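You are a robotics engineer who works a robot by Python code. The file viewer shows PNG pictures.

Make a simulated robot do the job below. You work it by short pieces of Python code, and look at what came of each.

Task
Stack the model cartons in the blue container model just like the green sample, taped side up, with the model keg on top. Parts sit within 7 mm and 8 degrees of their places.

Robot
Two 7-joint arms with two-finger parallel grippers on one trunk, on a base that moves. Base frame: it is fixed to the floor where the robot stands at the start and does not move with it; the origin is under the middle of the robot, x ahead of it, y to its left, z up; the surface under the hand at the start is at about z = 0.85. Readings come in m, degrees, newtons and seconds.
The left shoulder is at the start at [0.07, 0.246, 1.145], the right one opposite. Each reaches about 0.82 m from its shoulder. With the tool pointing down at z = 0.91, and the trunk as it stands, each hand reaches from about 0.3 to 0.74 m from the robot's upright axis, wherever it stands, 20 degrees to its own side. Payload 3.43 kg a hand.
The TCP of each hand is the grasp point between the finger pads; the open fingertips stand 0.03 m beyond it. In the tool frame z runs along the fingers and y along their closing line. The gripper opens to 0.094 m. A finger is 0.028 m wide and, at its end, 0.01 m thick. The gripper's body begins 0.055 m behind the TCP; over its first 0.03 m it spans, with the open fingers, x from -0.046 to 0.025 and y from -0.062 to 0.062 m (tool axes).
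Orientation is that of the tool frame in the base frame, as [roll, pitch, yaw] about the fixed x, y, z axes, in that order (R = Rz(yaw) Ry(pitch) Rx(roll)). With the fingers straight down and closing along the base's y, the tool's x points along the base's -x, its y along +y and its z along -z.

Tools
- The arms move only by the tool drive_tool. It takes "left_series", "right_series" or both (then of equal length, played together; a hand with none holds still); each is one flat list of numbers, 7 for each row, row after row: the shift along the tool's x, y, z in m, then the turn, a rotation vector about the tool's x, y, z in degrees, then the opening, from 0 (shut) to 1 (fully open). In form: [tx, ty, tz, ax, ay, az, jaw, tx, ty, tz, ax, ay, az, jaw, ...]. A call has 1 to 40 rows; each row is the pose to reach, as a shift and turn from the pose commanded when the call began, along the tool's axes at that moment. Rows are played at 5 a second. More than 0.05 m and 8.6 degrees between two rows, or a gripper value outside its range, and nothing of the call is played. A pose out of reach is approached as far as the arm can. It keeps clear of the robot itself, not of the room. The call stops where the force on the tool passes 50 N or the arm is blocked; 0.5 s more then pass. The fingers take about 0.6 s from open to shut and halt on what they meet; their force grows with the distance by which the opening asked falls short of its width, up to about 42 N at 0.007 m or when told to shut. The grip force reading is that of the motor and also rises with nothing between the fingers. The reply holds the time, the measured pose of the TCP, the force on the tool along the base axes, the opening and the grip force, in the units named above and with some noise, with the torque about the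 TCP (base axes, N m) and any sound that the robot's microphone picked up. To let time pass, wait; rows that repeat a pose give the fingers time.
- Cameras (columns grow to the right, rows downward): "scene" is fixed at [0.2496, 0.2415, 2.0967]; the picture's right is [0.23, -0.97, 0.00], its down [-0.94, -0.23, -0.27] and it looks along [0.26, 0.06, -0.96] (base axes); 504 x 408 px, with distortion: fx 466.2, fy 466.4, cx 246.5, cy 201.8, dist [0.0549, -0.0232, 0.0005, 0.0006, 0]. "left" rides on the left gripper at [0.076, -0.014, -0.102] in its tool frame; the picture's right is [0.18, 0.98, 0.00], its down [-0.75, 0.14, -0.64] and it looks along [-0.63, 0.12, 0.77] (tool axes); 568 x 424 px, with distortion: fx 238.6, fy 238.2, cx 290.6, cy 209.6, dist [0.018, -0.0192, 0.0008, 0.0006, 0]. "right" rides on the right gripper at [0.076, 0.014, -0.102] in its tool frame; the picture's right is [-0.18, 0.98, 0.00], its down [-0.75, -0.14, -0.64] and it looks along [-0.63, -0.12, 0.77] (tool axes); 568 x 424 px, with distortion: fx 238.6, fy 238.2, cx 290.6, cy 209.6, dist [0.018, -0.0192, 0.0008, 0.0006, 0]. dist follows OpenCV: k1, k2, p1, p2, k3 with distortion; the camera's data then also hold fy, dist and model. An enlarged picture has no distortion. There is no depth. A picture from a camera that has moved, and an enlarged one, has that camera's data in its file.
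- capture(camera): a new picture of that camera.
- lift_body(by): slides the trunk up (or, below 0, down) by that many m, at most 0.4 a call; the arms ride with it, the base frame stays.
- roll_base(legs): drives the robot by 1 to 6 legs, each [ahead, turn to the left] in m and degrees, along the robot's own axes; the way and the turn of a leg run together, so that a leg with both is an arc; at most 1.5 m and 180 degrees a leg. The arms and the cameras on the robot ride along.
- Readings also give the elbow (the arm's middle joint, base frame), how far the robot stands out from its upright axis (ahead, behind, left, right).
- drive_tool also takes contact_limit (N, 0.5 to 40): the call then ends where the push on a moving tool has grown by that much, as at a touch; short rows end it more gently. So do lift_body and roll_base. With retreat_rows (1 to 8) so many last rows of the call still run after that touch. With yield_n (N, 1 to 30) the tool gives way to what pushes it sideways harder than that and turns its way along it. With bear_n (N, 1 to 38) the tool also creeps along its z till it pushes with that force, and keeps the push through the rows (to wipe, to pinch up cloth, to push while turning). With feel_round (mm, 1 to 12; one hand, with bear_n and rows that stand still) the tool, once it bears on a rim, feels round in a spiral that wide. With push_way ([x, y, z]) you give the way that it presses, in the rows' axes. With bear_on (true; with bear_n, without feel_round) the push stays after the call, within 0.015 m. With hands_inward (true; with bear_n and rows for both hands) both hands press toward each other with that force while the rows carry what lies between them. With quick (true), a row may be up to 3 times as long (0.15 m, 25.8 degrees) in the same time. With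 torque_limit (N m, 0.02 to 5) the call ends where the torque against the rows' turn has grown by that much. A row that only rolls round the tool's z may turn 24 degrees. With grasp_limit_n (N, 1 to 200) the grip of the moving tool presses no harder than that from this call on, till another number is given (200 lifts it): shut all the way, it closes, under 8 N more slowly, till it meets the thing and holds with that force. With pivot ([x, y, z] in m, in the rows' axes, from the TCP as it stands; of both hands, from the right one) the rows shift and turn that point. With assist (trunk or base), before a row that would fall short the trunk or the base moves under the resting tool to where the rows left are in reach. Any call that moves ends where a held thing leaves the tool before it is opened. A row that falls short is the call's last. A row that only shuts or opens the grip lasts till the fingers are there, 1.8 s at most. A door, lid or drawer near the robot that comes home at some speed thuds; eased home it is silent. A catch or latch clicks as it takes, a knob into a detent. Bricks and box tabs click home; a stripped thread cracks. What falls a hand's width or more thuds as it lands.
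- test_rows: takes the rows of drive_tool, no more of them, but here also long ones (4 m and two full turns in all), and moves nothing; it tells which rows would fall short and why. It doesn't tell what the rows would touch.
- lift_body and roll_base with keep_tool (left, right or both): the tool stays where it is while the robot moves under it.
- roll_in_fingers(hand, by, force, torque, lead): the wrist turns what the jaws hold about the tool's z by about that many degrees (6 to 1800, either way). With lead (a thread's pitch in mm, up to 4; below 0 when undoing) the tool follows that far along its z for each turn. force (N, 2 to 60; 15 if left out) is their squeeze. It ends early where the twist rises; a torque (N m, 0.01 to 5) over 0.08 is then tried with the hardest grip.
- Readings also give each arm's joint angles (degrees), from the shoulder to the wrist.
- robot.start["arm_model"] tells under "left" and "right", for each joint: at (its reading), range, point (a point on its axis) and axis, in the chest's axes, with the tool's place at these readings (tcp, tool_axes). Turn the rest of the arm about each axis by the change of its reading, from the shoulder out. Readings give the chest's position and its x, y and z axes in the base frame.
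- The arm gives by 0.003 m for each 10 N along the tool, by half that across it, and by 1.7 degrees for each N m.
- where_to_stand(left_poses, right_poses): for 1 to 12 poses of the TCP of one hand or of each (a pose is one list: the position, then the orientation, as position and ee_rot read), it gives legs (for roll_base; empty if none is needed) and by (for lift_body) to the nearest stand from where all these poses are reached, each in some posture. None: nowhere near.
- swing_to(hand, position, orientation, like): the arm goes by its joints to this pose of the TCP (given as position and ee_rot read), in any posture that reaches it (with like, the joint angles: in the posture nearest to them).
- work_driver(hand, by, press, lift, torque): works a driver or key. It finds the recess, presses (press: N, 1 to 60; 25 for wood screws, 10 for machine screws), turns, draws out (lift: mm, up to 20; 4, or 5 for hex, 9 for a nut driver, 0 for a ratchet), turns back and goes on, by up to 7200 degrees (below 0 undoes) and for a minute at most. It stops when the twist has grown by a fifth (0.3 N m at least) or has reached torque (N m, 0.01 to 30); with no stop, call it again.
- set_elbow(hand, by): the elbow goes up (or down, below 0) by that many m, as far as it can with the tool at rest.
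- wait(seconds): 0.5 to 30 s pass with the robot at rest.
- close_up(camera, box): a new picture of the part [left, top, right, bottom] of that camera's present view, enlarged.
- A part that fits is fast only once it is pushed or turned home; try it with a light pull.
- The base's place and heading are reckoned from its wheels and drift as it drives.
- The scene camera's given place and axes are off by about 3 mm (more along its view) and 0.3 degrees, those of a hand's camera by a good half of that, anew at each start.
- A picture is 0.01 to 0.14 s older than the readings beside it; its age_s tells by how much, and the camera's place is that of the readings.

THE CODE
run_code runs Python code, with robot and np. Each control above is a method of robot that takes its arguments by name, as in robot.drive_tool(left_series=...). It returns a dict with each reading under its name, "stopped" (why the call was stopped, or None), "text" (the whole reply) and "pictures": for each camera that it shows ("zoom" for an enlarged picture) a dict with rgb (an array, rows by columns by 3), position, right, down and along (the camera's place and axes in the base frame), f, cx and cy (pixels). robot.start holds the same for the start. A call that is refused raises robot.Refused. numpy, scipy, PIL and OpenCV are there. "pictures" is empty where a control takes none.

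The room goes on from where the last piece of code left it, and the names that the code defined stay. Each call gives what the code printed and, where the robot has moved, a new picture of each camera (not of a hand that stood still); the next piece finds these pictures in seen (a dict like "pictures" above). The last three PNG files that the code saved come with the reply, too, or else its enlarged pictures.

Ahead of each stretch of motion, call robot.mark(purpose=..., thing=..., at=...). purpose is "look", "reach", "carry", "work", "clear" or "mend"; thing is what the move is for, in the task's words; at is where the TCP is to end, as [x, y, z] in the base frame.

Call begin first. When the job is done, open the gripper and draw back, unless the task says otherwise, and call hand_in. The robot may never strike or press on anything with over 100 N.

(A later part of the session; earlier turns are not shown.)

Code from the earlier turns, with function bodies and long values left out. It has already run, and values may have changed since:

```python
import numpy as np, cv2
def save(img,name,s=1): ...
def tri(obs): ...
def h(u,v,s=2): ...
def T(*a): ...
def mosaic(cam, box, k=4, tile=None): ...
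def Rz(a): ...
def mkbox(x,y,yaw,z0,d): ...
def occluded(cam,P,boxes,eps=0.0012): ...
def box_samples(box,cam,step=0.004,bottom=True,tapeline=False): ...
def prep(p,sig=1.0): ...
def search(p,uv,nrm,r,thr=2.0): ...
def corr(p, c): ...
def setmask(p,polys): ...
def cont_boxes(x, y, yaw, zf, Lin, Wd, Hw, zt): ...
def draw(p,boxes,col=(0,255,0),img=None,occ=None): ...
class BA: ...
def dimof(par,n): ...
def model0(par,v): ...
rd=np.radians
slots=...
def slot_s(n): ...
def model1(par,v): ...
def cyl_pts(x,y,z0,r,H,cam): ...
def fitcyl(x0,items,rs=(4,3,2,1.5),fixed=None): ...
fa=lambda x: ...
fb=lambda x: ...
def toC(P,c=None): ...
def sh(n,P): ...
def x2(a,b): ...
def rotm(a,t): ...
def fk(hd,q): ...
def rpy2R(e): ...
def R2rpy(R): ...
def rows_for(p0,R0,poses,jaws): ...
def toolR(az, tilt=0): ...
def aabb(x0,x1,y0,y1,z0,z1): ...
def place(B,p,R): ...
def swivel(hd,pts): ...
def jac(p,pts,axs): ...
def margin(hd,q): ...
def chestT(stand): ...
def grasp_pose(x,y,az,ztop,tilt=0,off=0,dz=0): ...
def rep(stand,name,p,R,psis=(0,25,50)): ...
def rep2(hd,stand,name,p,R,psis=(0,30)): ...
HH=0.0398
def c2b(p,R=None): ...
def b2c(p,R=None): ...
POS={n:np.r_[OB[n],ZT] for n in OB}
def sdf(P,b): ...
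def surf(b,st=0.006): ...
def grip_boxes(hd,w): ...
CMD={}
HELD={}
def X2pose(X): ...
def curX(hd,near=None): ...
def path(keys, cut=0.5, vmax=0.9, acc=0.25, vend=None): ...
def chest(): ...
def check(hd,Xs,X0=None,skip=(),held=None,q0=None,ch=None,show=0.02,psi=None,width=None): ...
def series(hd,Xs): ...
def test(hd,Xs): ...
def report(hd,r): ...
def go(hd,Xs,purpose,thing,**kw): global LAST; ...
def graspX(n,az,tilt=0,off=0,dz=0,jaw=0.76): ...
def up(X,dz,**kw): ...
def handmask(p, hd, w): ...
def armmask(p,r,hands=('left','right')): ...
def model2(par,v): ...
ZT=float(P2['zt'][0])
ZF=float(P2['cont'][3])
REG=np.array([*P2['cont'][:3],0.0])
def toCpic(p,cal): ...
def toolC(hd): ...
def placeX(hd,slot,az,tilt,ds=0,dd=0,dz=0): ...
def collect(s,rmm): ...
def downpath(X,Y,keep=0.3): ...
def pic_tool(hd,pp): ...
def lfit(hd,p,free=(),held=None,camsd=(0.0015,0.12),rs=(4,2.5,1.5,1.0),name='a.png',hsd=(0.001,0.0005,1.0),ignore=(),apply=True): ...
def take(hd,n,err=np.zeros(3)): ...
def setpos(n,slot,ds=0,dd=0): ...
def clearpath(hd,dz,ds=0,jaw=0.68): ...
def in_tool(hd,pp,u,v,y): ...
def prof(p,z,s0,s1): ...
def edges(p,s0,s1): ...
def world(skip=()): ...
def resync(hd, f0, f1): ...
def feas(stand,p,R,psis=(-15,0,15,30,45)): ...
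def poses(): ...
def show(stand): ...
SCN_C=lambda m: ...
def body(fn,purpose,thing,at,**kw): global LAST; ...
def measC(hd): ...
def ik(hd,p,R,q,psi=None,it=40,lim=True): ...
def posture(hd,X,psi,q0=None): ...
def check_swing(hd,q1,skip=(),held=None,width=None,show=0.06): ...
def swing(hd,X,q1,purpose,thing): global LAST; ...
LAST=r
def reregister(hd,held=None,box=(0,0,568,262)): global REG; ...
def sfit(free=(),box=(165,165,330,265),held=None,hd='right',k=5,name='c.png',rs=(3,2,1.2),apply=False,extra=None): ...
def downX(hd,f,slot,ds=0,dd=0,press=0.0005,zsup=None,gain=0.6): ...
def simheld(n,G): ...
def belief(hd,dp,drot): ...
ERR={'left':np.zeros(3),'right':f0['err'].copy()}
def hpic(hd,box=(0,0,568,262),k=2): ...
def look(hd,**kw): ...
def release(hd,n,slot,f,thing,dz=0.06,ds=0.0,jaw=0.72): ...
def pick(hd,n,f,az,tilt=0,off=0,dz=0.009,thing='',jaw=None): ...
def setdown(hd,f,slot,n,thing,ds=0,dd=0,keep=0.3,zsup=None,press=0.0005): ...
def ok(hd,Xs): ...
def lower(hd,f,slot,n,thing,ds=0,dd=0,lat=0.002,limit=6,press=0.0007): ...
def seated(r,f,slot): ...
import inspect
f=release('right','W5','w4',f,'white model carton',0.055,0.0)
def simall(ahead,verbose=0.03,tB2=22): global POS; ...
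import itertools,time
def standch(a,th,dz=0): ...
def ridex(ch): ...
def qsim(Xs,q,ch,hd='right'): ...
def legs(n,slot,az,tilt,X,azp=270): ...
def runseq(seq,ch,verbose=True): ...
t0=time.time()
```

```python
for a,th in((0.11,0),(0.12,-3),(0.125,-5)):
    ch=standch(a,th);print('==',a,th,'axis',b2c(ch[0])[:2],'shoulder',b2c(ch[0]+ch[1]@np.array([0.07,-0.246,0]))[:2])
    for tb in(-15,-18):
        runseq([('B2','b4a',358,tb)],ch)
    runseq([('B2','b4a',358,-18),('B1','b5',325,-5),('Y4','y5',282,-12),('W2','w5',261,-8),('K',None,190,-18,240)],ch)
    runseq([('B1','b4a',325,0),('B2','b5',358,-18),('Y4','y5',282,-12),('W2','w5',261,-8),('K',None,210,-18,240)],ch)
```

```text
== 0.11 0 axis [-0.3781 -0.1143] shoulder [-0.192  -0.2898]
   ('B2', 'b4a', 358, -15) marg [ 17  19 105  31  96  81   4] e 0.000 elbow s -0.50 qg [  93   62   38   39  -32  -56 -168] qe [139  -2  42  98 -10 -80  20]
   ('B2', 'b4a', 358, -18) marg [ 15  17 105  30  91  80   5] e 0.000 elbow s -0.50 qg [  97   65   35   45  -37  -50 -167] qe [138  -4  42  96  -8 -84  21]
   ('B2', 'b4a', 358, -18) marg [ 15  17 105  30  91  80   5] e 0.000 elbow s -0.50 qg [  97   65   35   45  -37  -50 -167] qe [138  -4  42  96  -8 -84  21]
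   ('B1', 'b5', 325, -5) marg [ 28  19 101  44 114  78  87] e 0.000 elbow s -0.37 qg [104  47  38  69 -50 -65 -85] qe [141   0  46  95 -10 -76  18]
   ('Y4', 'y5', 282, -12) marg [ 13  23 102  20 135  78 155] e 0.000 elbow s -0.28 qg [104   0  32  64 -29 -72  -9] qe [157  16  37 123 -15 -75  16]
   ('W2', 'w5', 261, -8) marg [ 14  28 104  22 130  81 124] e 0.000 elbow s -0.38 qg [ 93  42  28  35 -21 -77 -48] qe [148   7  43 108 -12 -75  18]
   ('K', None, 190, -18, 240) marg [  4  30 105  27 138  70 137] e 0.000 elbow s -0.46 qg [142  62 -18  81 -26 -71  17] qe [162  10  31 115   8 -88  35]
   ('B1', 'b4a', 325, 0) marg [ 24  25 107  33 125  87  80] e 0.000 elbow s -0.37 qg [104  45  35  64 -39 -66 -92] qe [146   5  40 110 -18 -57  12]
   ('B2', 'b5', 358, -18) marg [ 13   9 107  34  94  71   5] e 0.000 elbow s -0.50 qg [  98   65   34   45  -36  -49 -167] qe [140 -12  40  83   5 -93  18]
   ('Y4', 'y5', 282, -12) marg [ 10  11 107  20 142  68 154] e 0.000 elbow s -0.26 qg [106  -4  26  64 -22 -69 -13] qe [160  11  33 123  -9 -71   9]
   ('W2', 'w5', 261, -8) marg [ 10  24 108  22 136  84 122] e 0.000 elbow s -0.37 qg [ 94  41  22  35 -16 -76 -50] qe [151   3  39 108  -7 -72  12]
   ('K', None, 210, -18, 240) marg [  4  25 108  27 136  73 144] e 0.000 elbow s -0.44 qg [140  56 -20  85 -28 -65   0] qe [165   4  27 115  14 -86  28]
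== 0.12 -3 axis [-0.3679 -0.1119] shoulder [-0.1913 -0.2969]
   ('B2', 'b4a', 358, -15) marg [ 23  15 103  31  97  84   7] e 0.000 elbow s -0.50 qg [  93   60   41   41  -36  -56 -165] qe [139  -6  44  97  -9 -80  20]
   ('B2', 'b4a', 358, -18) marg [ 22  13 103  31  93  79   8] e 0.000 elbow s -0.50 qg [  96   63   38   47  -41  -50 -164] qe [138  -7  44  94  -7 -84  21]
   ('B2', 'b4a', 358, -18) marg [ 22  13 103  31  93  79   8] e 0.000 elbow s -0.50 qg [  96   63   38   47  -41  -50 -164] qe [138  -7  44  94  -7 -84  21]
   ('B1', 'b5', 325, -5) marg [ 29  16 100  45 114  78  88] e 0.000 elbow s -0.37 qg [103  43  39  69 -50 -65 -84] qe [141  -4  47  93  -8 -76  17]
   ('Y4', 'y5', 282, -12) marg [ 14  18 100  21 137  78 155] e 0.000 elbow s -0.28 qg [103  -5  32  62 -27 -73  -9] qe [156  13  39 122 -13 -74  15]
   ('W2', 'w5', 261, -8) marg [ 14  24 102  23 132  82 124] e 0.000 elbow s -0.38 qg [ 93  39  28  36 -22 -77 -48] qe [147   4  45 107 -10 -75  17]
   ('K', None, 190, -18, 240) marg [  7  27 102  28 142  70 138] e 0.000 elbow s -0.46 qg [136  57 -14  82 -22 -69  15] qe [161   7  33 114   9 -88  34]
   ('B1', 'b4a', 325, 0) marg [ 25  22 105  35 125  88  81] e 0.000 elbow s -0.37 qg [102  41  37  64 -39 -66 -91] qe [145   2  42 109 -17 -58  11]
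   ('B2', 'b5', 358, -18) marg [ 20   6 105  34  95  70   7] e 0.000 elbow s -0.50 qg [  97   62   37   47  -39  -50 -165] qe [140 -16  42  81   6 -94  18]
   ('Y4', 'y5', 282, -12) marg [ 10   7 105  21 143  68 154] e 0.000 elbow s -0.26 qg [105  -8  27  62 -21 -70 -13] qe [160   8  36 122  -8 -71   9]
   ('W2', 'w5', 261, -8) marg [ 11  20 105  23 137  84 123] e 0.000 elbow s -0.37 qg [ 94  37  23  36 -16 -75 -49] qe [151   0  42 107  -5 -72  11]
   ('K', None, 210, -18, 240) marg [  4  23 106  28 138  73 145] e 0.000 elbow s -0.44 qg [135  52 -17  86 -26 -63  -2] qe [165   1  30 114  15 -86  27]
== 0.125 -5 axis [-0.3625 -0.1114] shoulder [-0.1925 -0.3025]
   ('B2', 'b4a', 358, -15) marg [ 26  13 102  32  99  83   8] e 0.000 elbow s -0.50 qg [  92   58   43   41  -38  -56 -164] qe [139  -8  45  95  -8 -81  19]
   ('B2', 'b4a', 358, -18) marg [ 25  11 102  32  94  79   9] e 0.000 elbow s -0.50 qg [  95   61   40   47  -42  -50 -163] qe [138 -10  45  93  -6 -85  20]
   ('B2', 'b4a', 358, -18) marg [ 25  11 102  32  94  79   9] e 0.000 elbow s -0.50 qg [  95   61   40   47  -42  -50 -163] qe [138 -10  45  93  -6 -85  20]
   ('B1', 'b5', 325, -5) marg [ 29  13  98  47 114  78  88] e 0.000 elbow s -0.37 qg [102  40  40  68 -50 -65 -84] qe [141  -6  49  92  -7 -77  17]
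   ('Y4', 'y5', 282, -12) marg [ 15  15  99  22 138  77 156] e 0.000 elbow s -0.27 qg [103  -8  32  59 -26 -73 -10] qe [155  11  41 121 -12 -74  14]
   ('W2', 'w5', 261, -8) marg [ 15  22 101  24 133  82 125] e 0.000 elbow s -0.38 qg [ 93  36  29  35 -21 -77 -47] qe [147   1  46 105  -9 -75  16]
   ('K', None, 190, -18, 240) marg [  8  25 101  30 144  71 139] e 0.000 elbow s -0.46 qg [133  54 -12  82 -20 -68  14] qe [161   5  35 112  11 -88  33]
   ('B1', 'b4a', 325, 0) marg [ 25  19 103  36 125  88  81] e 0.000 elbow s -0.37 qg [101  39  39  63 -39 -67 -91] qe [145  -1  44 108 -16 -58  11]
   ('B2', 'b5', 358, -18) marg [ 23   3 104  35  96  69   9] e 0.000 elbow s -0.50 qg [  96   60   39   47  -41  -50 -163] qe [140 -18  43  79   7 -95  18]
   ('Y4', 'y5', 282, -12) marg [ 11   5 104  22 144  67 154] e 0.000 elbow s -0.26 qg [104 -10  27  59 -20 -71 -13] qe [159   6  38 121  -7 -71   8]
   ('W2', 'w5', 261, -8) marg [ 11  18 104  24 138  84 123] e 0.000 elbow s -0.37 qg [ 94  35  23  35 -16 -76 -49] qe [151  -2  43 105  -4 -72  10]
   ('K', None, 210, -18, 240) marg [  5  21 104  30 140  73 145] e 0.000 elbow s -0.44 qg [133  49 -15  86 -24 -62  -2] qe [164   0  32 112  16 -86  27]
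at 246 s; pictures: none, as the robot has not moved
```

```python
ch=standch(0.12,-3);X=ridex(ch);print(X)
for tilt,off in((-18,-0.02),(-22,-0.015),(-22,-0.02)):
    G=graspX('B2',rd(358),rd(tilt),off,0.0095,0.72);H=up(G,0.04)
    mid=np.r_[0.26,-0.16,1.06,(X[3]*.55+H[3]*.45),H[4]*.5,0.72]
    Xs=path([X,mid,up(H,0.03,d=H[0]-0.01,s=H[1]+0.02),H,G],cut=[0.1,0.04,0.01])
    print(tilt,off);q=check('right',Xs,X,ch=ch,show=0.06)
    hb=simheld('B2',G);PL=placeX('sim','b4a',rd(270),rd(tilt));Hv=up(PL,0.049)
    Xc=path([G,up(G,0.1,d=G[0]-0.015),np.r_[0.2,-0.05,1.11,rd(295),rd(tilt),0],up(Hv,0.025),Hv,PL],cut=[0.06,0.1,0.03,0.001])
    q=check('right',Xc,G,q0=q,ch=ch,held=hb,skip=['B2'],width=0.05,show=0.05)
```

```text
[ 0.1142  0.0304  1.0854  4.6598 -0.0033  0.72  ]
-18 -0.02
 rows 19 ik err 0.0000 joint margins [ 28  33 114  44  98  89  13] end q [ 105   67   32   57  -47  -47 -159]
  close: tip/B2 8.8@17, fin/B2 10.0@18, tip/table 16.4@18, cam/back 31.1@16, fin/table 44.5@18, strut/back 51.2@16, upper/fence 53.2@14, fin/W2 55.6@18, tip/W5 56.0@0, tip/W2 56.5@14, body/B2 58.2@18
 rows 24 ik err 0.0000 joint margins [ 24   9 103  41  91  74  13] end q [133 -14  41  89  -7 -80  18]
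  close: held/Y2 -0.0@23, held/W4 -0.0@23, held/table 0.0@0, held/R2 2.8@21, held/W5 3.8@21, lump/wl 5.7@23, fin/R2 8.5@23, tip/R2 10.0@23, tip/W4 16.4@23, tip/table 16.4@0, body/wl 25.3@23, tip/Y2 25.3@23, held/back 27.7@0, cam/back 31.1@0, upper/fence 31.2@5, fin/wl 35.9@23, held/B3 37.8@18, held/B4 39.8@23, held/R3 39.8@23, held/W3 39.9@23, fin/W4 44.5@23, fin/table 44.5@0, fore/fence 46.2@5, held/wl 47.0@20, wrist/wl 49.3@23
-22 -0.015
 rows 19 ik err 0.0000 joint margins [ 28  33 114  44  92  90  14] end q [ 107   68   29   60  -52  -41 -158]
  close: tip/B2 8.8@17, fin/B2 9.6@18, tip/table 16.2@18, cam/back 37.0@16, fin/table 43.5@18, upper/fence 47.8@14, body/B2 55.2@18, fin/W2 55.6@18, tip/W2 55.9@14, tip/W5 56.0@0, strut/back 56.6@16, lump/B2 58.2@18
 rows 24 ik err 0.0000 joint margins [ 21   8 104  39  85  69  14] end q [132 -15  40  86  -4 -86  20]
  close: held/Y2 -0.0@23, held/W4 -0.0@23, held/table 0.0@0, held/R2 2.8@21, held/W5 3.8@21, lump/wl 5.6@23, fin/R2 12.0@23, tip/R2 13.5@23, tip/W4 16.2@23, tip/table 16.2@0, tip/Y2 24.4@23, body/wl 25.0@23, upper/fence 25.2@5, held/back 27.7@0, fin/wl 35.5@23, cam/back 37.0@0, held/B3 37.9@18, held/B4 39.8@23, held/R3 39.8@23, held/W3 39.9@23, fore/fence 40.2@5, fin/W4 43.5@23, fin/table 43.5@0, tip/W5 44.6@22, wrist/wl 45.0@23, lump/R2 46.0@23, held/wl 47.0@20
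-22 -0.02
 rows 19 ik err 0.0000 joint margins [ 28  33 114  44  92  90  15] end q [ 109   69   28   62  -54  -40 -157]
  close: tip/B2 8.8@16, fin/B2 9.6@18, tip/table 16.2@18, cam/back 42.0@16, fin/table 43.5@18, upper/fence 43.8@14, tip/W5 56.0@0, fin/W2 56.0@18, tip/W2 56.2@14, body/B2 57.1@18, fore/fence 58.8@14
 rows 24 ik err 0.0000 joint margins [ 20   7 104  39  84  68  15] end q [131 -16  40  85  -4 -86  20]
  close: held/table 0.0@0, held/Y2 0.0@23, held/W4 0.0@23, lump/wl 0.6@23, held/R2 2.8@21, held/W5 3.8@21, fin/R2 7.4@23, tip/R2 8.9@23, tip/table 16.2@0, tip/W4 16.2@23, body/wl 20.7@23, upper/fence 21.3@5, tip/Y2 26.1@23, held/back 27.7@0, fin/wl 30.8@23, fore/fence 36.3@5, held/B3 37.7@18, held/B4 39.8@23, held/R3 39.8@23, held/W3 39.9@23, cam/back 42.0@0, fin/W4 43.5@23, fin/table 43.5@0, wrist/wl 44.0@23, lump/R2 46.0@23, held/wl 47.0@20, tip/W5 49.6@22
at 246 s; pictures: none, as the robot has not moved
```

```python
for tilt,off in((-15,-0.012),(-18,-0.009),(-21,-0.005)):
    G=graspX('B2',rd(358),rd(tilt),off,0.0095,0.72);H=up(G,0.04)
    mid=np.r_[0.30,-0.2,1.03,(X[3]*.5+H[3]*.5),H[4]*.5,0.72]
    Xs=path([X,mid,up(H,0.02,d=H[0]-0.005,s=H[1]+0.025),H,G],cut=[0.1,0.04,0.01])
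    print(tilt,off);q=check('right',Xs,X,ch=ch,show=0.06)
    hb=simheld('B2',G);PL=placeX('sim','b4a',rd(270),rd(tilt));Hv=up(PL,0.049)
    Xc=path([G,up(G,0.075,d=G[0]-0.01,s=G[1]+0.01),np.r_[0.33,-0.25,1.03,rd(330),rd(tilt),0],np.r_[0.15,0.02,1.11,rd(285),rd(tilt),0],up(Hv,0.025),Hv,PL],cut=[0.04,0.1,0.1,0.03,0.001])
    q=check('right',Xc,G,q0=q,ch=ch,held=hb,skip=['B2'],width=0.05,show=0.05)
```

```text
-15 -0.012
 rows 19 ik err 0.0000 joint margins [ 28  33 109  44 106  91  10] end q [  98   64   38   48  -41  -54 -162]
  close: tip/B2 8.8@16, fin/B2 10.4@18, cam/back 15.1@16, tip/table 16.7@18, strut/back 35.5@16, fin/table 45.3@18, tip/W2 45.8@14, fin/W2 54.9@18, tip/W5 56.0@0, body/B2 57.1@18
 rows 24 ik err 0.0000 joint margins [ 27  11 104  46 101  78  10] end q [136 -12  40  94  -7 -74  15]
  close: held/Y2 -0.0@23, held/W4 -0.0@23, held/table 0.0@0, held/R2 2.8@21, held/W5 3.8@22, cam/back 15.1@0, fin/R2 16.6@23, tip/W4 16.7@23, tip/table 16.7@0, lump/wl 16.9@23, tip/R2 18.1@23, tip/Y2 22.4@23, held/back 27.7@0, strut/back 35.5@0, body/wl 36.7@23, held/B4 39.8@23, held/R3 39.8@23, held/W3 39.9@23, tip/W5 42.7@22, held/B3 43.8@18, fin/W4 45.3@23, fin/table 45.3@0, held/wl 47.0@20, fin/wl 47.3@23
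-18 -0.009
 rows 19 ik err 0.0000 joint margins [ 28  33 110  44 102  91  10] end q [ 100   65   37   51  -45  -49 -162]
  close: tip/B2 8.8@16, fin/B2 10.0@18, tip/table 16.4@18, cam/back 20.1@16, strut/back 40.2@16, fin/table 44.5@18, tip/W2 45.4@14, fin/W2 54.9@18, body/B2 55.0@18, tip/W5 56.0@0, lump/B2 57.7@18
 rows 24 ik err 0.0000 joint margins [ 28  10 105  46  96  74  10] end q [135 -13  40  92  -6 -78  16]
  close: held/Y2 -0.0@23, held/W4 -0.0@23, held/table 0.0@0, held/R2 2.8@21, held/W5 3.8@21, lump/wl 15.8@23, tip/W4 16.4@23, tip/table 16.4@0, fin/R2 18.7@23, cam/back 20.1@0, tip/R2 20.2@23, tip/Y2 21.7@23, held/back 27.7@0, body/wl 35.9@23, tip/W5 39.2@22, held/B4 39.8@23, held/R3 39.8@23, held/W3 39.9@23, strut/back 40.2@0, held/B3 44.2@18, fin/W4 44.5@23, fin/table 44.5@0, fin/wl 46.3@23, held/wl 47.0@20, fin/W5 49.1@23
-21 -0.005
 rows 19 ik err 0.0000 joint margins [ 28  33 112  44  98  91  11] end q [ 101   66   35   54  -48  -44 -161]
  close: tip/B2 8.8@17, fin/B2 9.7@18, tip/table 16.3@18, cam/back 24.3@16, fin/table 43.7@18, strut/back 44.0@16, tip/W2 45.0@14, body/B2 52.6@18, fin/W2 54.6@18, lump/B2 55.0@18, tip/W5 56.0@0, tip/back 58.0@16
 rows 24 ik err 0.0000 joint margins [ 29   8 105  45  91  71  11] end q [135 -15  39  90  -4 -82  18]
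  close: held/table 0.0@0, held/Y2 0.0@23, held/W4 0.0@23, held/R2 2.8@21, held/W5 3.8@21, lump/wl 15.6@23, tip/table 16.3@0, tip/W4 16.3@23, tip/Y2 20.5@23, fin/R2 21.8@23, tip/R2 23.4@23, cam/back 24.3@0, held/back 27.7@0, tip/W5 34.7@22, body/wl 35.6@23, held/B4 39.8@23, held/R3 39.8@23, held/W3 39.9@23, fin/table 43.7@0, fin/W4 43.7@23, strut/back 44.0@0, held/B3 44.8@18, fin/wl 46.1@23, fin/W5 46.6@23, held/wl 47.0@20, lump/R2 47.2@23, wrist/wl 49.3@23
at 246 s; pictures: none, as the robot has not moved
```

```python
r=body(robot.roll_base,'reach','brown model carton',c2b(X[:3]),legs=[[0.12,-3]])
print(r['stopped'])
ERR['right']=np.array([-0.0028,0.0008,0.0003])
f=reregister('right')
```

```text
t 247.6 stopped: None | at C [-0.1375  0.3857  1.2389] err mm [ 1.1  2.6 -0.7] deg [ 0.03 -0.34 -0.17]
  F [-0.2, -0.1, -0.6] T [0.03, 0.0, -0.03] w 0.067 grip 0.1 q [169.3, 50.9, 23.9, 104.8, -16.1, -107.0, -22.0] elbow C [-0.466  0.359  1.419] chest z 1.2335 swivel 60
  extra {'stops so far': '1, the hardest at 74 N'}
t 247.6 stopped: None | at C [0.1083 0.0309 1.0888] err mm [-1.7  3.3  3.4] deg [-0.24 -0.49 -0.03]
  F [-0.1, -0.3, 1.0] T [0.02, -0.04, -0.03] w 0.0681 grip 0.0 q [141.6, 9.6, 33.2, 99.1, -15.7, -65.6, 1.7] elbow C [-0.002 -0.234  1.443] chest z 1.2335 swivel 27
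  extra {'stops so far': '1, the hardest at 74 N'}
base [0.1767, 0.1378, 36.0] C [-0.367 -0.112] heading 27.9 [0.547, 0.272, 0.543, 0.345]
None
fit wl 32/0.62 W4 25/0.18 W5 100/0.15 R2 15/0.19 R3 28/0.23 B3 31/0.54 B4 13/0.15 B6 10/0.34 Y1 8/0.20 Y2 62/0.11 Y3 12/0.37 Y4 129/0.19
  tool seen-cmd mm [-2.4  1.9  2.6] deg [-0.02 -0.52  0.04] seen-pic mm [0.4 1.1 2.3] sd [0.4 0.4 0.2]
REG [0.5237 0.2999 0.1399 0.    ] yaw fix 0.16
err now [-2.8022  0.7924  2.6427]
at 248 s; pictures: scene, right, left, a.png
```

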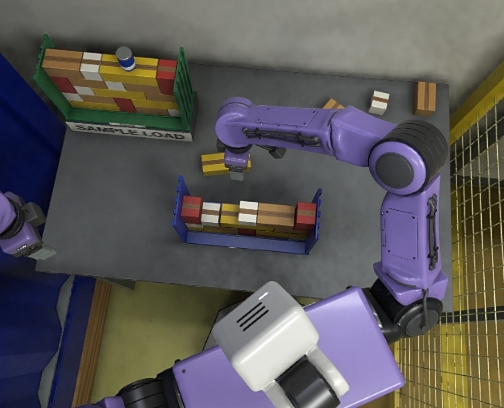

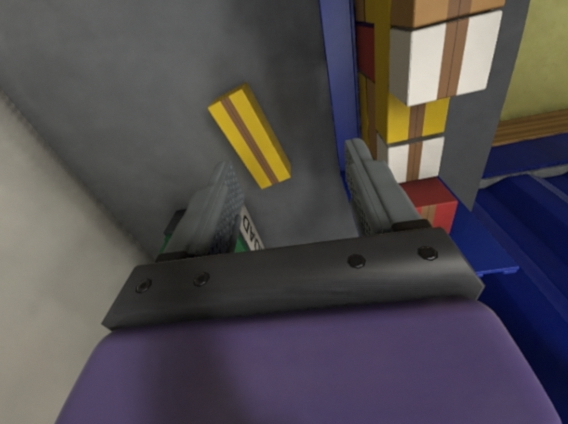

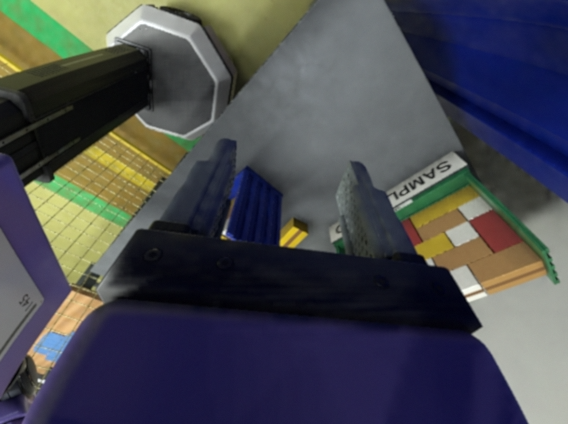

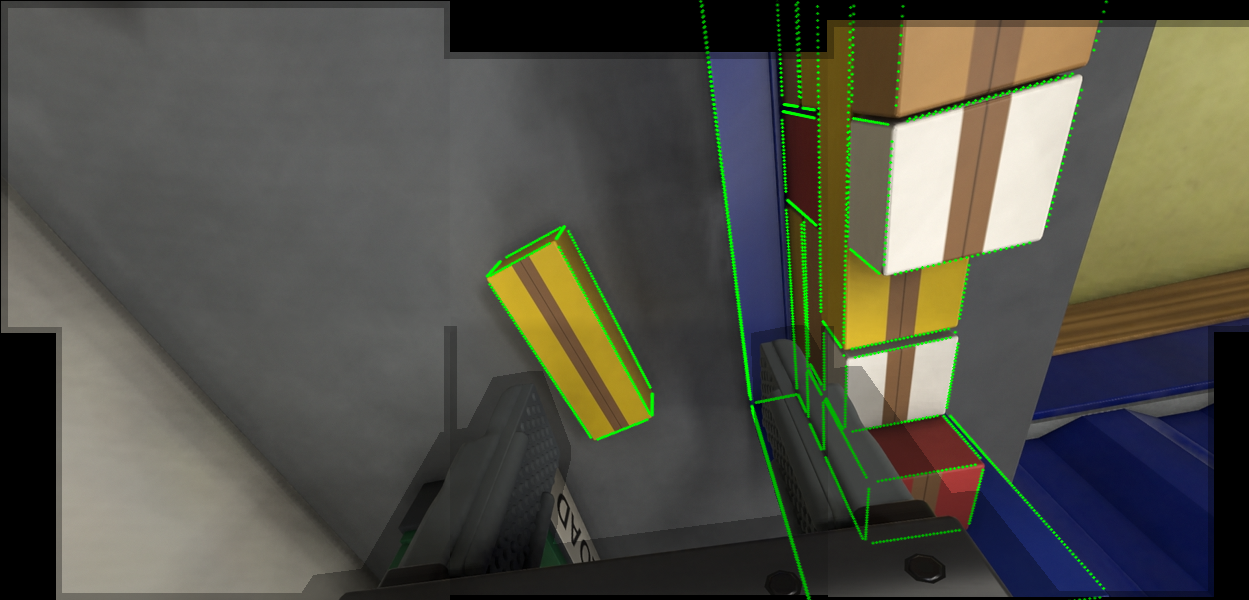

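```python
X=curX('right',rd(270))
tB,oB=-21,-0.006
G=graspX('B2',rd(358),rd(tB),oB,0.0095,0.72);H=up(G,0.04)
mid=np.r_[0.30,-0.2,1.03,(X[3]*.5+H[3]*.5),H[4]*.5,0.72]
Xs=path([X,mid,up(H,0.02,d=H[0]-0.005,s=H[1]+0.025),H],cut=[0.1,0.04],vend=0.1)
q=check('right',Xs,X,show=0.07);ok('right',Xs)
z1=robot.close_up(camera='left',box=[380,140,568,310])['pictures']['zoom']['rgb']
z2=robot.close_up(camera='scene',box=[25,25,205,150])['pictures']['zoom']['rgb']
z3=robot.close_up(camera='scene',box=[360,50,480,190])['pictures']['zoom']['rgb']
save(z1,'a.png',1.5);save(z2,'b.png',1.8);save(z3,'c.png',1.5)
```

```text
rows 21 ik err 0.0000 joint margins [ 29  33 114  44  98  91  16] end q [ 111   69   33   58  -53  -50 -156]
  close: tip/B2 18.7@20, cam/back 25.3@20, fin/B2 44.8@20, tip/W2 44.9@15, strut/back 45.0@20, tip/W5 53.0@0, tip/table 56.3@20, tip/back 59.0@20, tip/B3 65.7@1, upper/fence 67.0@16, fin/W2 67.8@17, fin/back 68.2@20
at 248 s; pictures: scene, a.png, b.png, c.png
```

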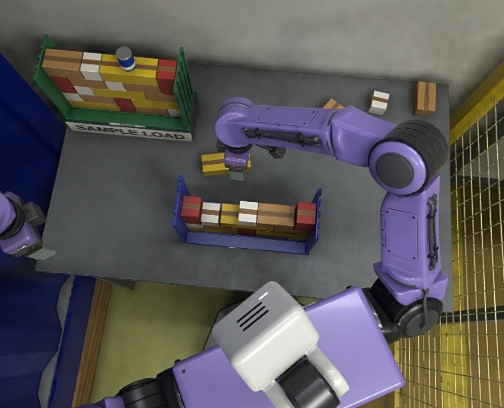

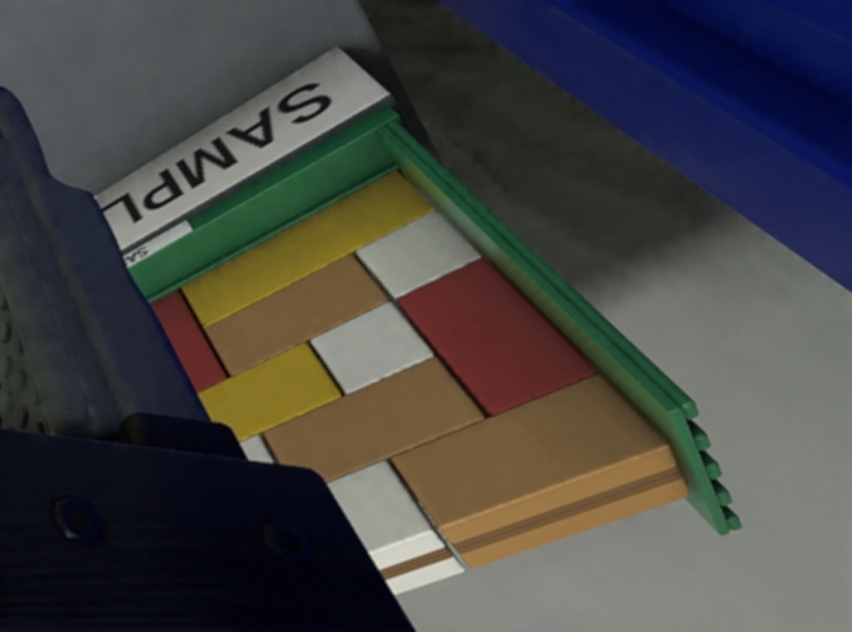

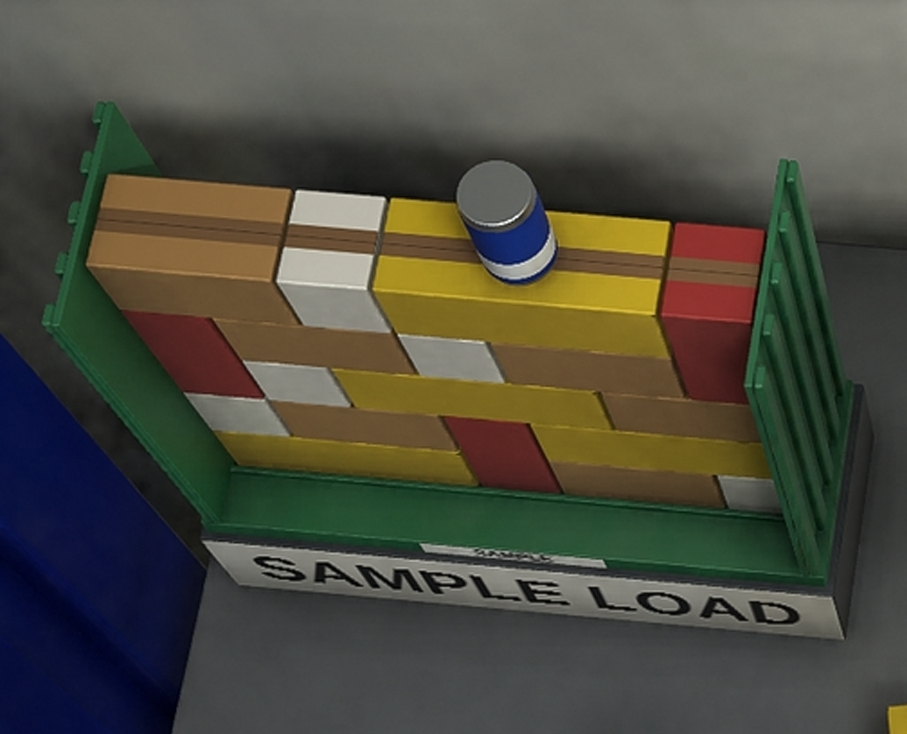

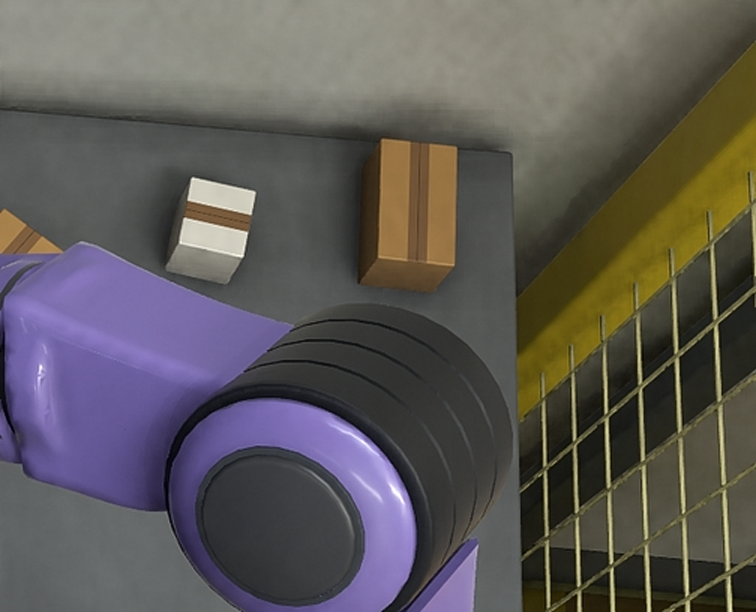

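```python
r=go('right',Xs,'reach','brown model carton');ERR['right']=np.array([-0.002,0.0,0.0015])
f=look('right',free=['B2'],rs=(6,4,3,2,1.2))
```

```text
t 252.0 stopped: None | at C [ 0.4137 -0.4662  0.9433] err mm [2.9 4.5 4.3] deg [-0.11 -0.5   0.13]
  F [-0.1, 0.8, 0.1] T [-0.04, 0.0, 0.04] w 0.0681 grip 0.0 q [114.0, 69.1, 29.8, 59.8, -53.5, -49.2, -155.1] elbow C [ 0.038 -0.477  1.258] chest z 1.2341 swivel 53
  extra {"right joints allow a turn about the tool's z of": [360.0, -20.0], 'stops so far': '1, the hardest at 74 N'}
fit W2 72/0.08 B1 31/0.21 B2 90/0.05
  tool seen-cmd mm [ 0.5 -0.2  3.8] deg [-0.26 -0.5   0.15] seen-pic mm [ 2.5 -0.2  2.3] sd [0.5 0.5 0.5]
   B2 moved mm [0.1 0.2] deg 0.1 now [ 0.4226 -0.4709] -1.6 sd [0.3 0.4]
at 252 s; pictures: scene, right, left, a.png
```

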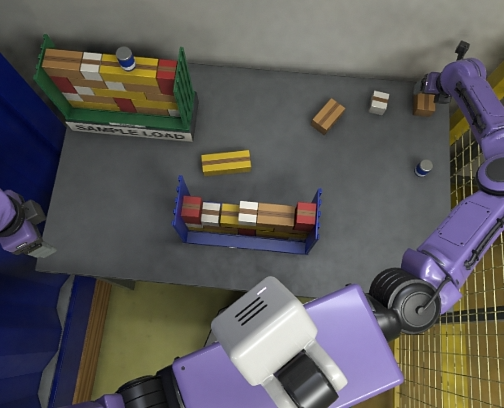

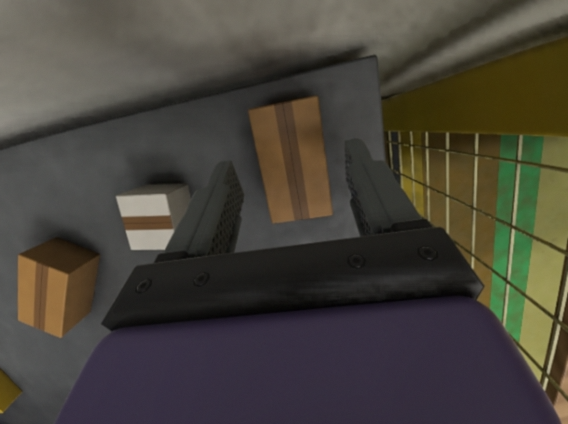

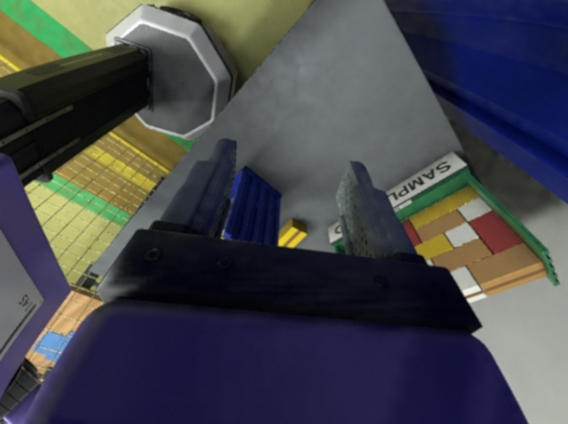

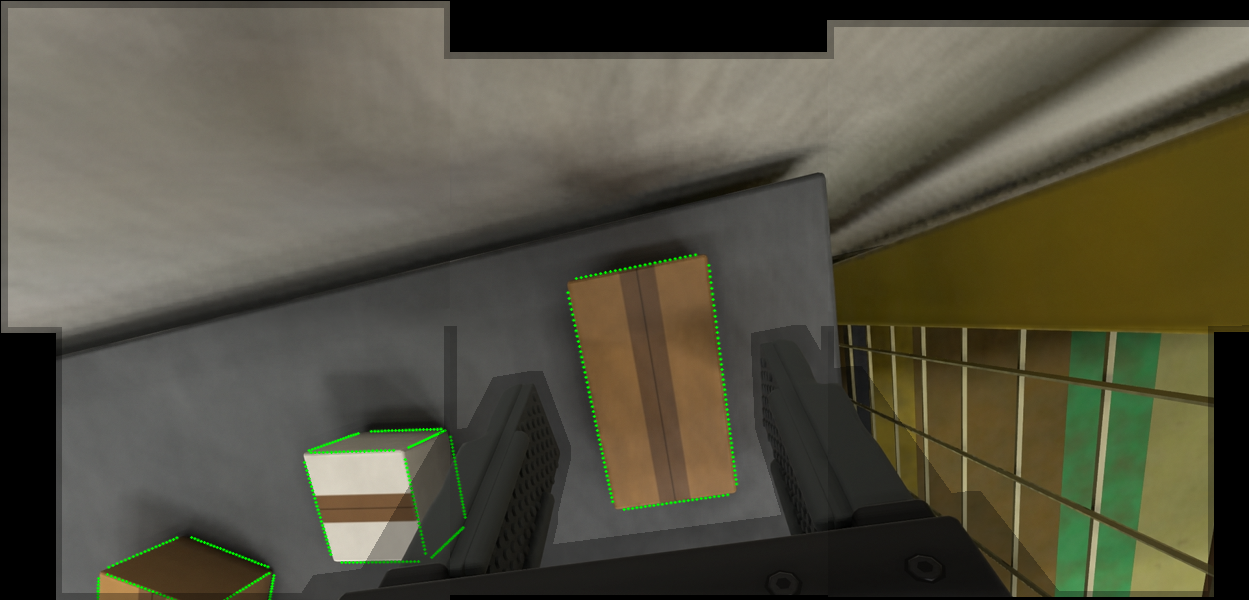

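```python
belief('right',[0,0,0.0025],[-0.1,-0.4,0.1]);ERR['right']=np.array([0.0005,-0.0002,0.0013])
f=look('right',free=['B2'],rs=(3,2,1.2))
f=pick('right','B2',f,rd(358),rd(tB),oB,0.0095,'brown model carton')
hb=HELD['right'];X0=curX('right',rd(358));PL=placeX('right','b4a',rd(270),rd(tB));Hv=up(PL,0.050)
Xc=path([X0,up(X0,0.075,d=X0[0]-0.01,s=X0[1]+0.01),np.r_[0.33,-0.25,1.03,rd(330),rd(tB),0],np.r_[0.15,0.02,1.115,rd(285),rd(tB),0],up(Hv,0.025,s=Hv[1]-0.003),Hv],cut=[0.04,0.1,0.1,0.025],vend=0.1)
check('right',Xc,X0,held=hb,width=.05,show=0.06);ok('right',Xc)
print(hb,PL)
```

```text
fit W2 42/0.09 B1 32/0.26 B2 90/0.03
  tool seen-cmd mm [ 0.6 -0.4  1.5] deg [-0.13 -0.04  0.08] seen-pic mm [ 0.1 -0.2  0.2] sd [0.6 0.6 0.5]
   B2 moved mm [ 0.1 -0.2] deg 0.0 now [ 0.4226 -0.4711] -1.6 sd [0.4 0.4]
t 256.6 stopped: None | at C [ 0.4117 -0.4654  0.8997] err mm [1.4 4.9 2.1] deg [-0.28  0.01 -0.  ]
  F [0.3, 0.0, -0.9] T [-0.01, -0.02, -0.01] w 0.0492 grip 20.7 q [103.2, 65.6, 32.2, 55.0, -47.7, -43.4, -160.2] elbow C [ 0.05  -0.463  1.242] chest z 1.2341 swivel 46
  extra {'left_mean force': [-0.21, -0.08, 0.06], 'right_mean force': [0.14, 0.14, -0.06], "right joints allow a turn about the tool's z of": [360.0, -10.0], 'stops so far': '1, the hardest at 74 N'}
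fit W2 88/0.11 B1 7/0.33 held 35/0.06
  tool seen-cmd mm [-0.1 -1.8  2.9] deg [-0.32  0.16 -0.05] seen-pic mm [-0.7 -1.4  1.4] sd [0.6 0.5 0.8]
   held delta mm [0.2 0.3 0.7] deg [ 0.01 -0.03 -0.01] | centre [ 0.4221 -0.4723] underside 0.8518 yaw -1.68 up [0.13 0.31]
 rows 25 ik err 0.0000 joint margins [ 27   9 107  45  92  72  11] end q [141 -14  40  90   3 -88  17]
  close: held/table -0.8@0, held/R2 10.6@24, held/W5 10.9@24, tip/table 14.8@0, cam/back 25.7@0, held/back 28.0@0, tip/R2 41.5@24, fin/table 42.3@0, strut/back 45.5@0, held/B3 45.8@19, held/wl 47.0@24, held/W4 50.0@24, held/Y2 50.0@24, tip/W5 50.7@24, lump/wl 52.0@24, upper/fence 52.2@4, held/W2 52.7@5, fin/R2 57.0@24, tip/back 59.9@0
(array([ 0.0009, -0.0003,  0.0311]), array([[ 0.9338,  0.0002,  0.3578],
       [ 0.0001, -1.    ,  0.0002],
       [ 0.3578, -0.0002, -0.9338]]), array([0.044 , 0.025 , 0.0199])) [-0.0003  0.0795  1.0296  4.7124 -0.3665  0.    ]
at 257 s; pictures: scene, right, a.png, b.png
```

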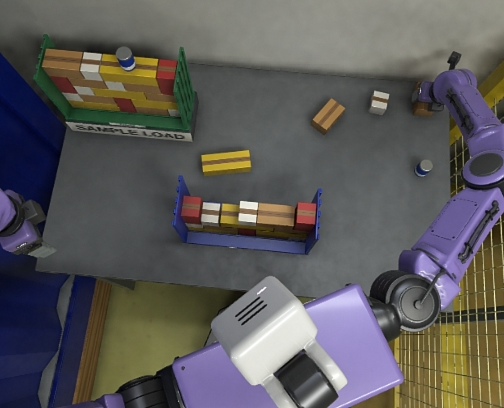

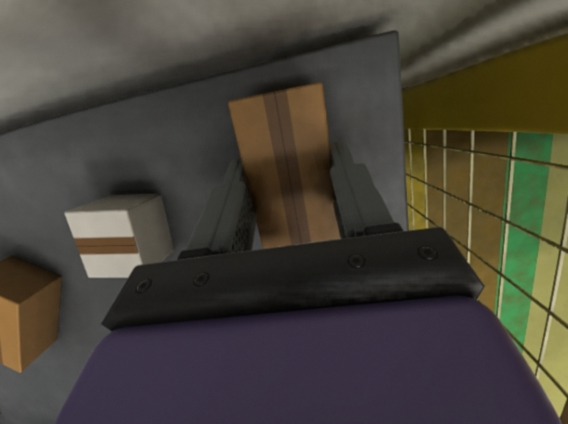

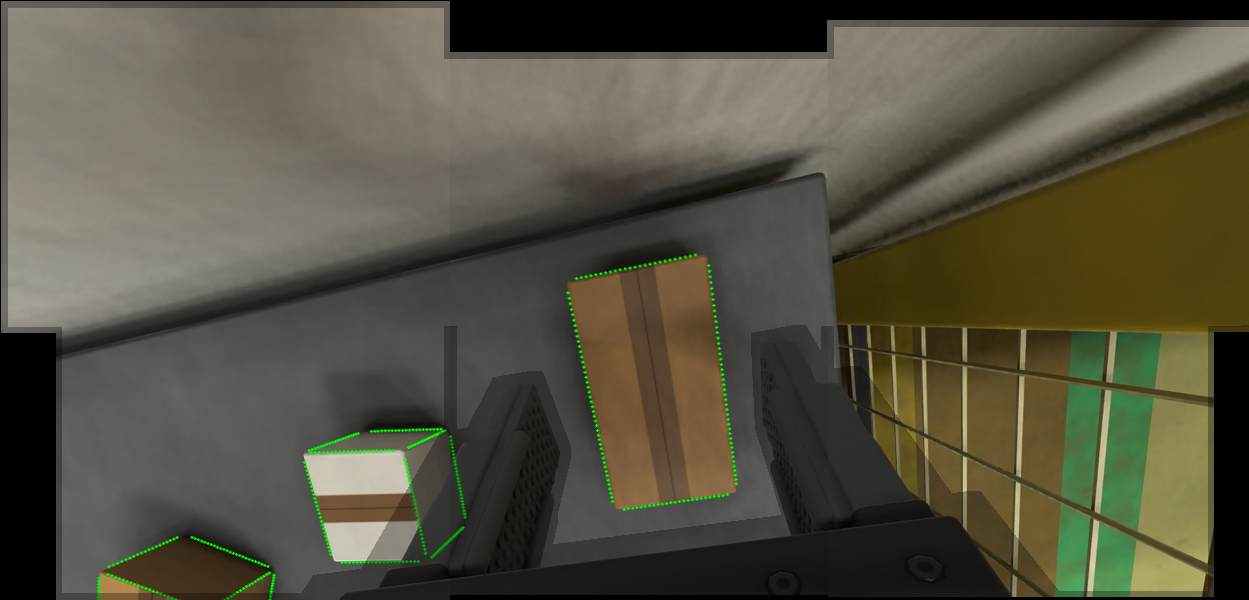

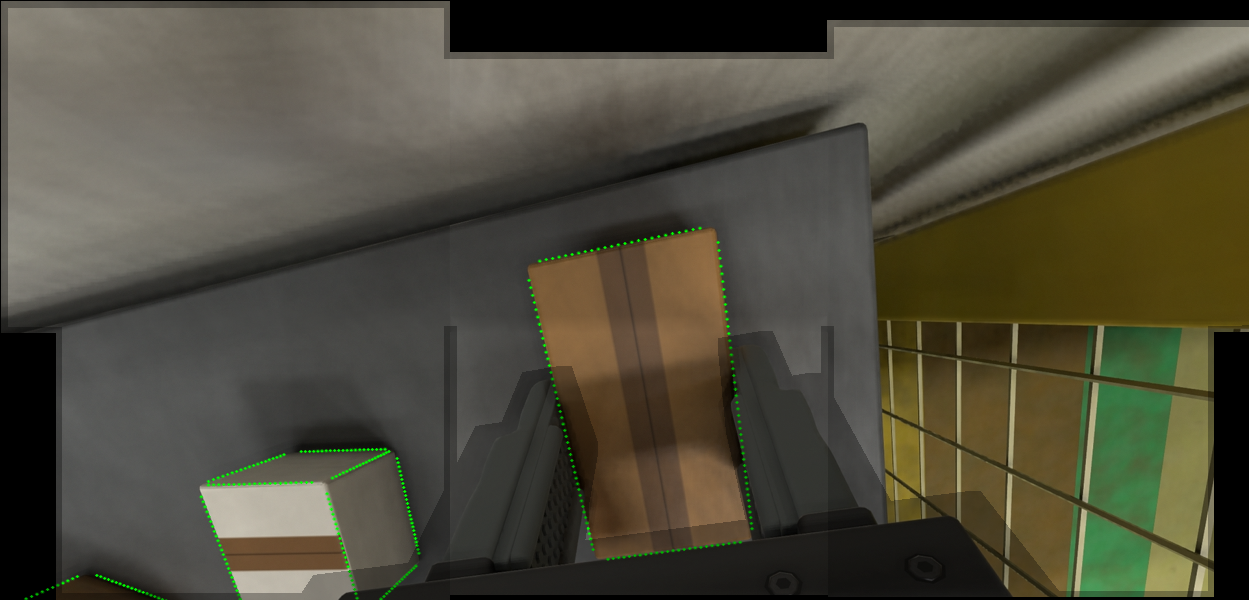

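```python
r=go('right',Xc,'carry','brown model carton');ERR['right']=np.array([-0.002,0.001,-0.0005])
f=look('right',held='B2',rs=(5,3,2,1.5,1));sp=sfit(['W5'],held=f['box'])
```

```text
t 261.9 stopped: None | at C [0.0042 0.085  1.0821] err mm [4.5 5.5 2.5] deg [-0.1   0.28 -0.12]
  F [-0.4, -0.5, -1.2] T [0.0, -0.01, -0.01] w 0.0492 grip 20.5 q [138.7, -12.4, 41.6, 87.8, 1.1, -90.6, 19.3] elbow C [-0.052 -0.131  1.429] chest z 1.2337 swivel 19
  extra {"right joints allow a turn about the tool's z of": [10.0, -260.0], 'stops so far': '1, the hardest at 74 N'}
fit fl 52/0.18 W5 44/0.11 B3 21/0.87 Y4 73/0.24 held 35/0.06
  tool seen-cmd mm [2.5 3.1 2.2] deg [ 0.07  0.3  -0.16] seen-pic mm [4.5 2.1 2.7] sd [0.3 0.5 0.3]
   held delta mm [ 0.1 -0.2  0.1] deg [0.02 0.02 0.16] | centre [0.0021 0.0706] underside 1.0333 yaw -90.00 up [ 0.28 -0.06]
scene fit wl 54/0.37 wr 44/0.34 W1 4/0.39 W3 19/0.14 W4 35/0.09 W5 30/0.05 R1 29/0.46 R2 39/0.11 R3 14/0.83 B3 54/0.36 B4 41/0.22 B5 20/0.30 B6 10/0.09 Y1 66/0.22 Y2 48/0.09 Y3 15/0.31 held 12/0.25
   W5 moved mm [0.2 0.6] deg 0.1 now [-0.0001 -0.0012] sd [0.2 0.3]
   held off by mm [0.4 0. ] deg 0.01 sd [0.7 5. ]
at 262 s; pictures: scene, right, a.png, c.png
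```

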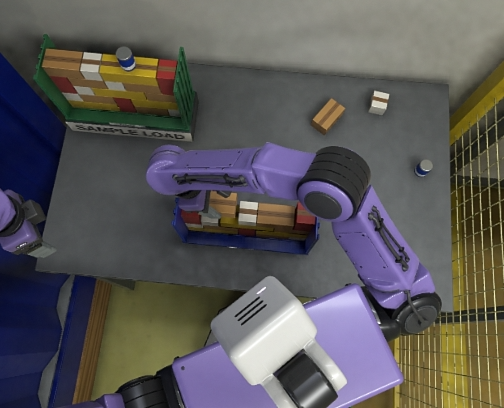

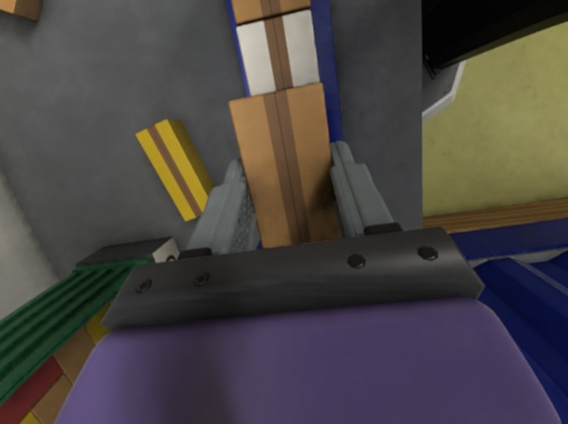

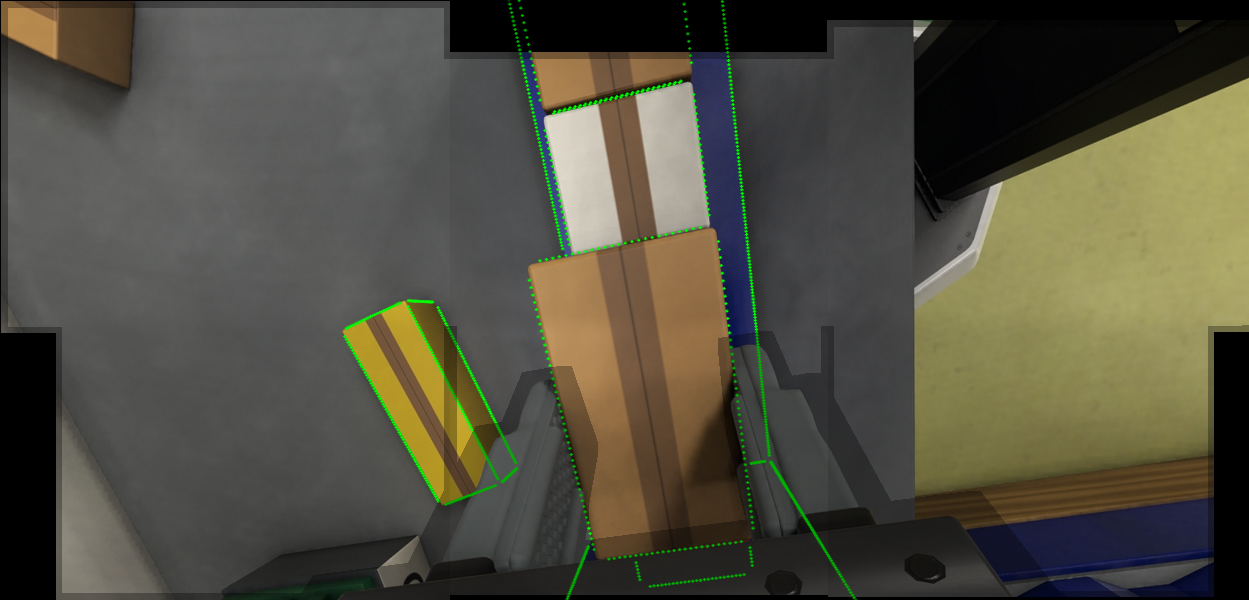

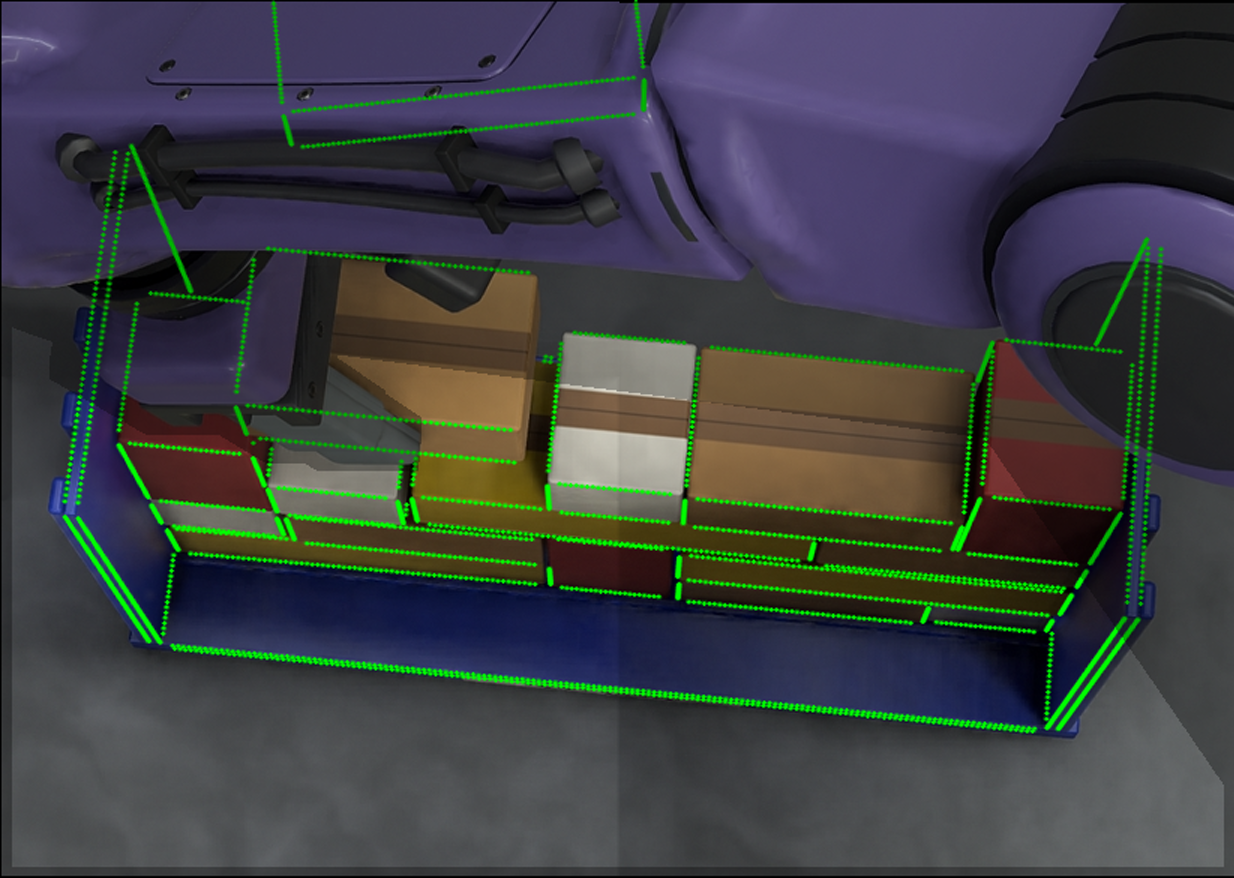

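```python
f=look('right',held='B2',rs=(3,2,1.5,1))
import cv2
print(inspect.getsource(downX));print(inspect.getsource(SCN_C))
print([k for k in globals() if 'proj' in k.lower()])
```

```text
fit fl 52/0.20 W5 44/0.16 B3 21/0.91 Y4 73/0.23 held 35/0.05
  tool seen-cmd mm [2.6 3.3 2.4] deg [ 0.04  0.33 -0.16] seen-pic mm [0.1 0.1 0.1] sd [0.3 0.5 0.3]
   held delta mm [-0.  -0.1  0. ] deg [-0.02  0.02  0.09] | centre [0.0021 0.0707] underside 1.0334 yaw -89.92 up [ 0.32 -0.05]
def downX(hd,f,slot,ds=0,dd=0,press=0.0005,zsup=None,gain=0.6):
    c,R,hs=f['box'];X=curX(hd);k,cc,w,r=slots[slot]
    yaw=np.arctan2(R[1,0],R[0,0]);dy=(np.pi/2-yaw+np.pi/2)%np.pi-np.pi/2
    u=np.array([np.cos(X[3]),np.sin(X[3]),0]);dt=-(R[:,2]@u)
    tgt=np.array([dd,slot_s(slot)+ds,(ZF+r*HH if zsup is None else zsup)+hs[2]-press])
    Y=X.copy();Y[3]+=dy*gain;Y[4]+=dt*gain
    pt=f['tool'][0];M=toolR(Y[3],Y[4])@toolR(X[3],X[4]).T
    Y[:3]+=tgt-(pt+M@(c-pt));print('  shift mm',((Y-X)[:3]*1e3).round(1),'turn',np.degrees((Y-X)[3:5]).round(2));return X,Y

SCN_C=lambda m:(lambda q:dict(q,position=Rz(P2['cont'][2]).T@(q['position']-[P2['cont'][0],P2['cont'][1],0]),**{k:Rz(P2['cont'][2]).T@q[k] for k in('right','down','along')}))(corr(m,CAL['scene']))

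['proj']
at 262 s; pictures: a.png
```

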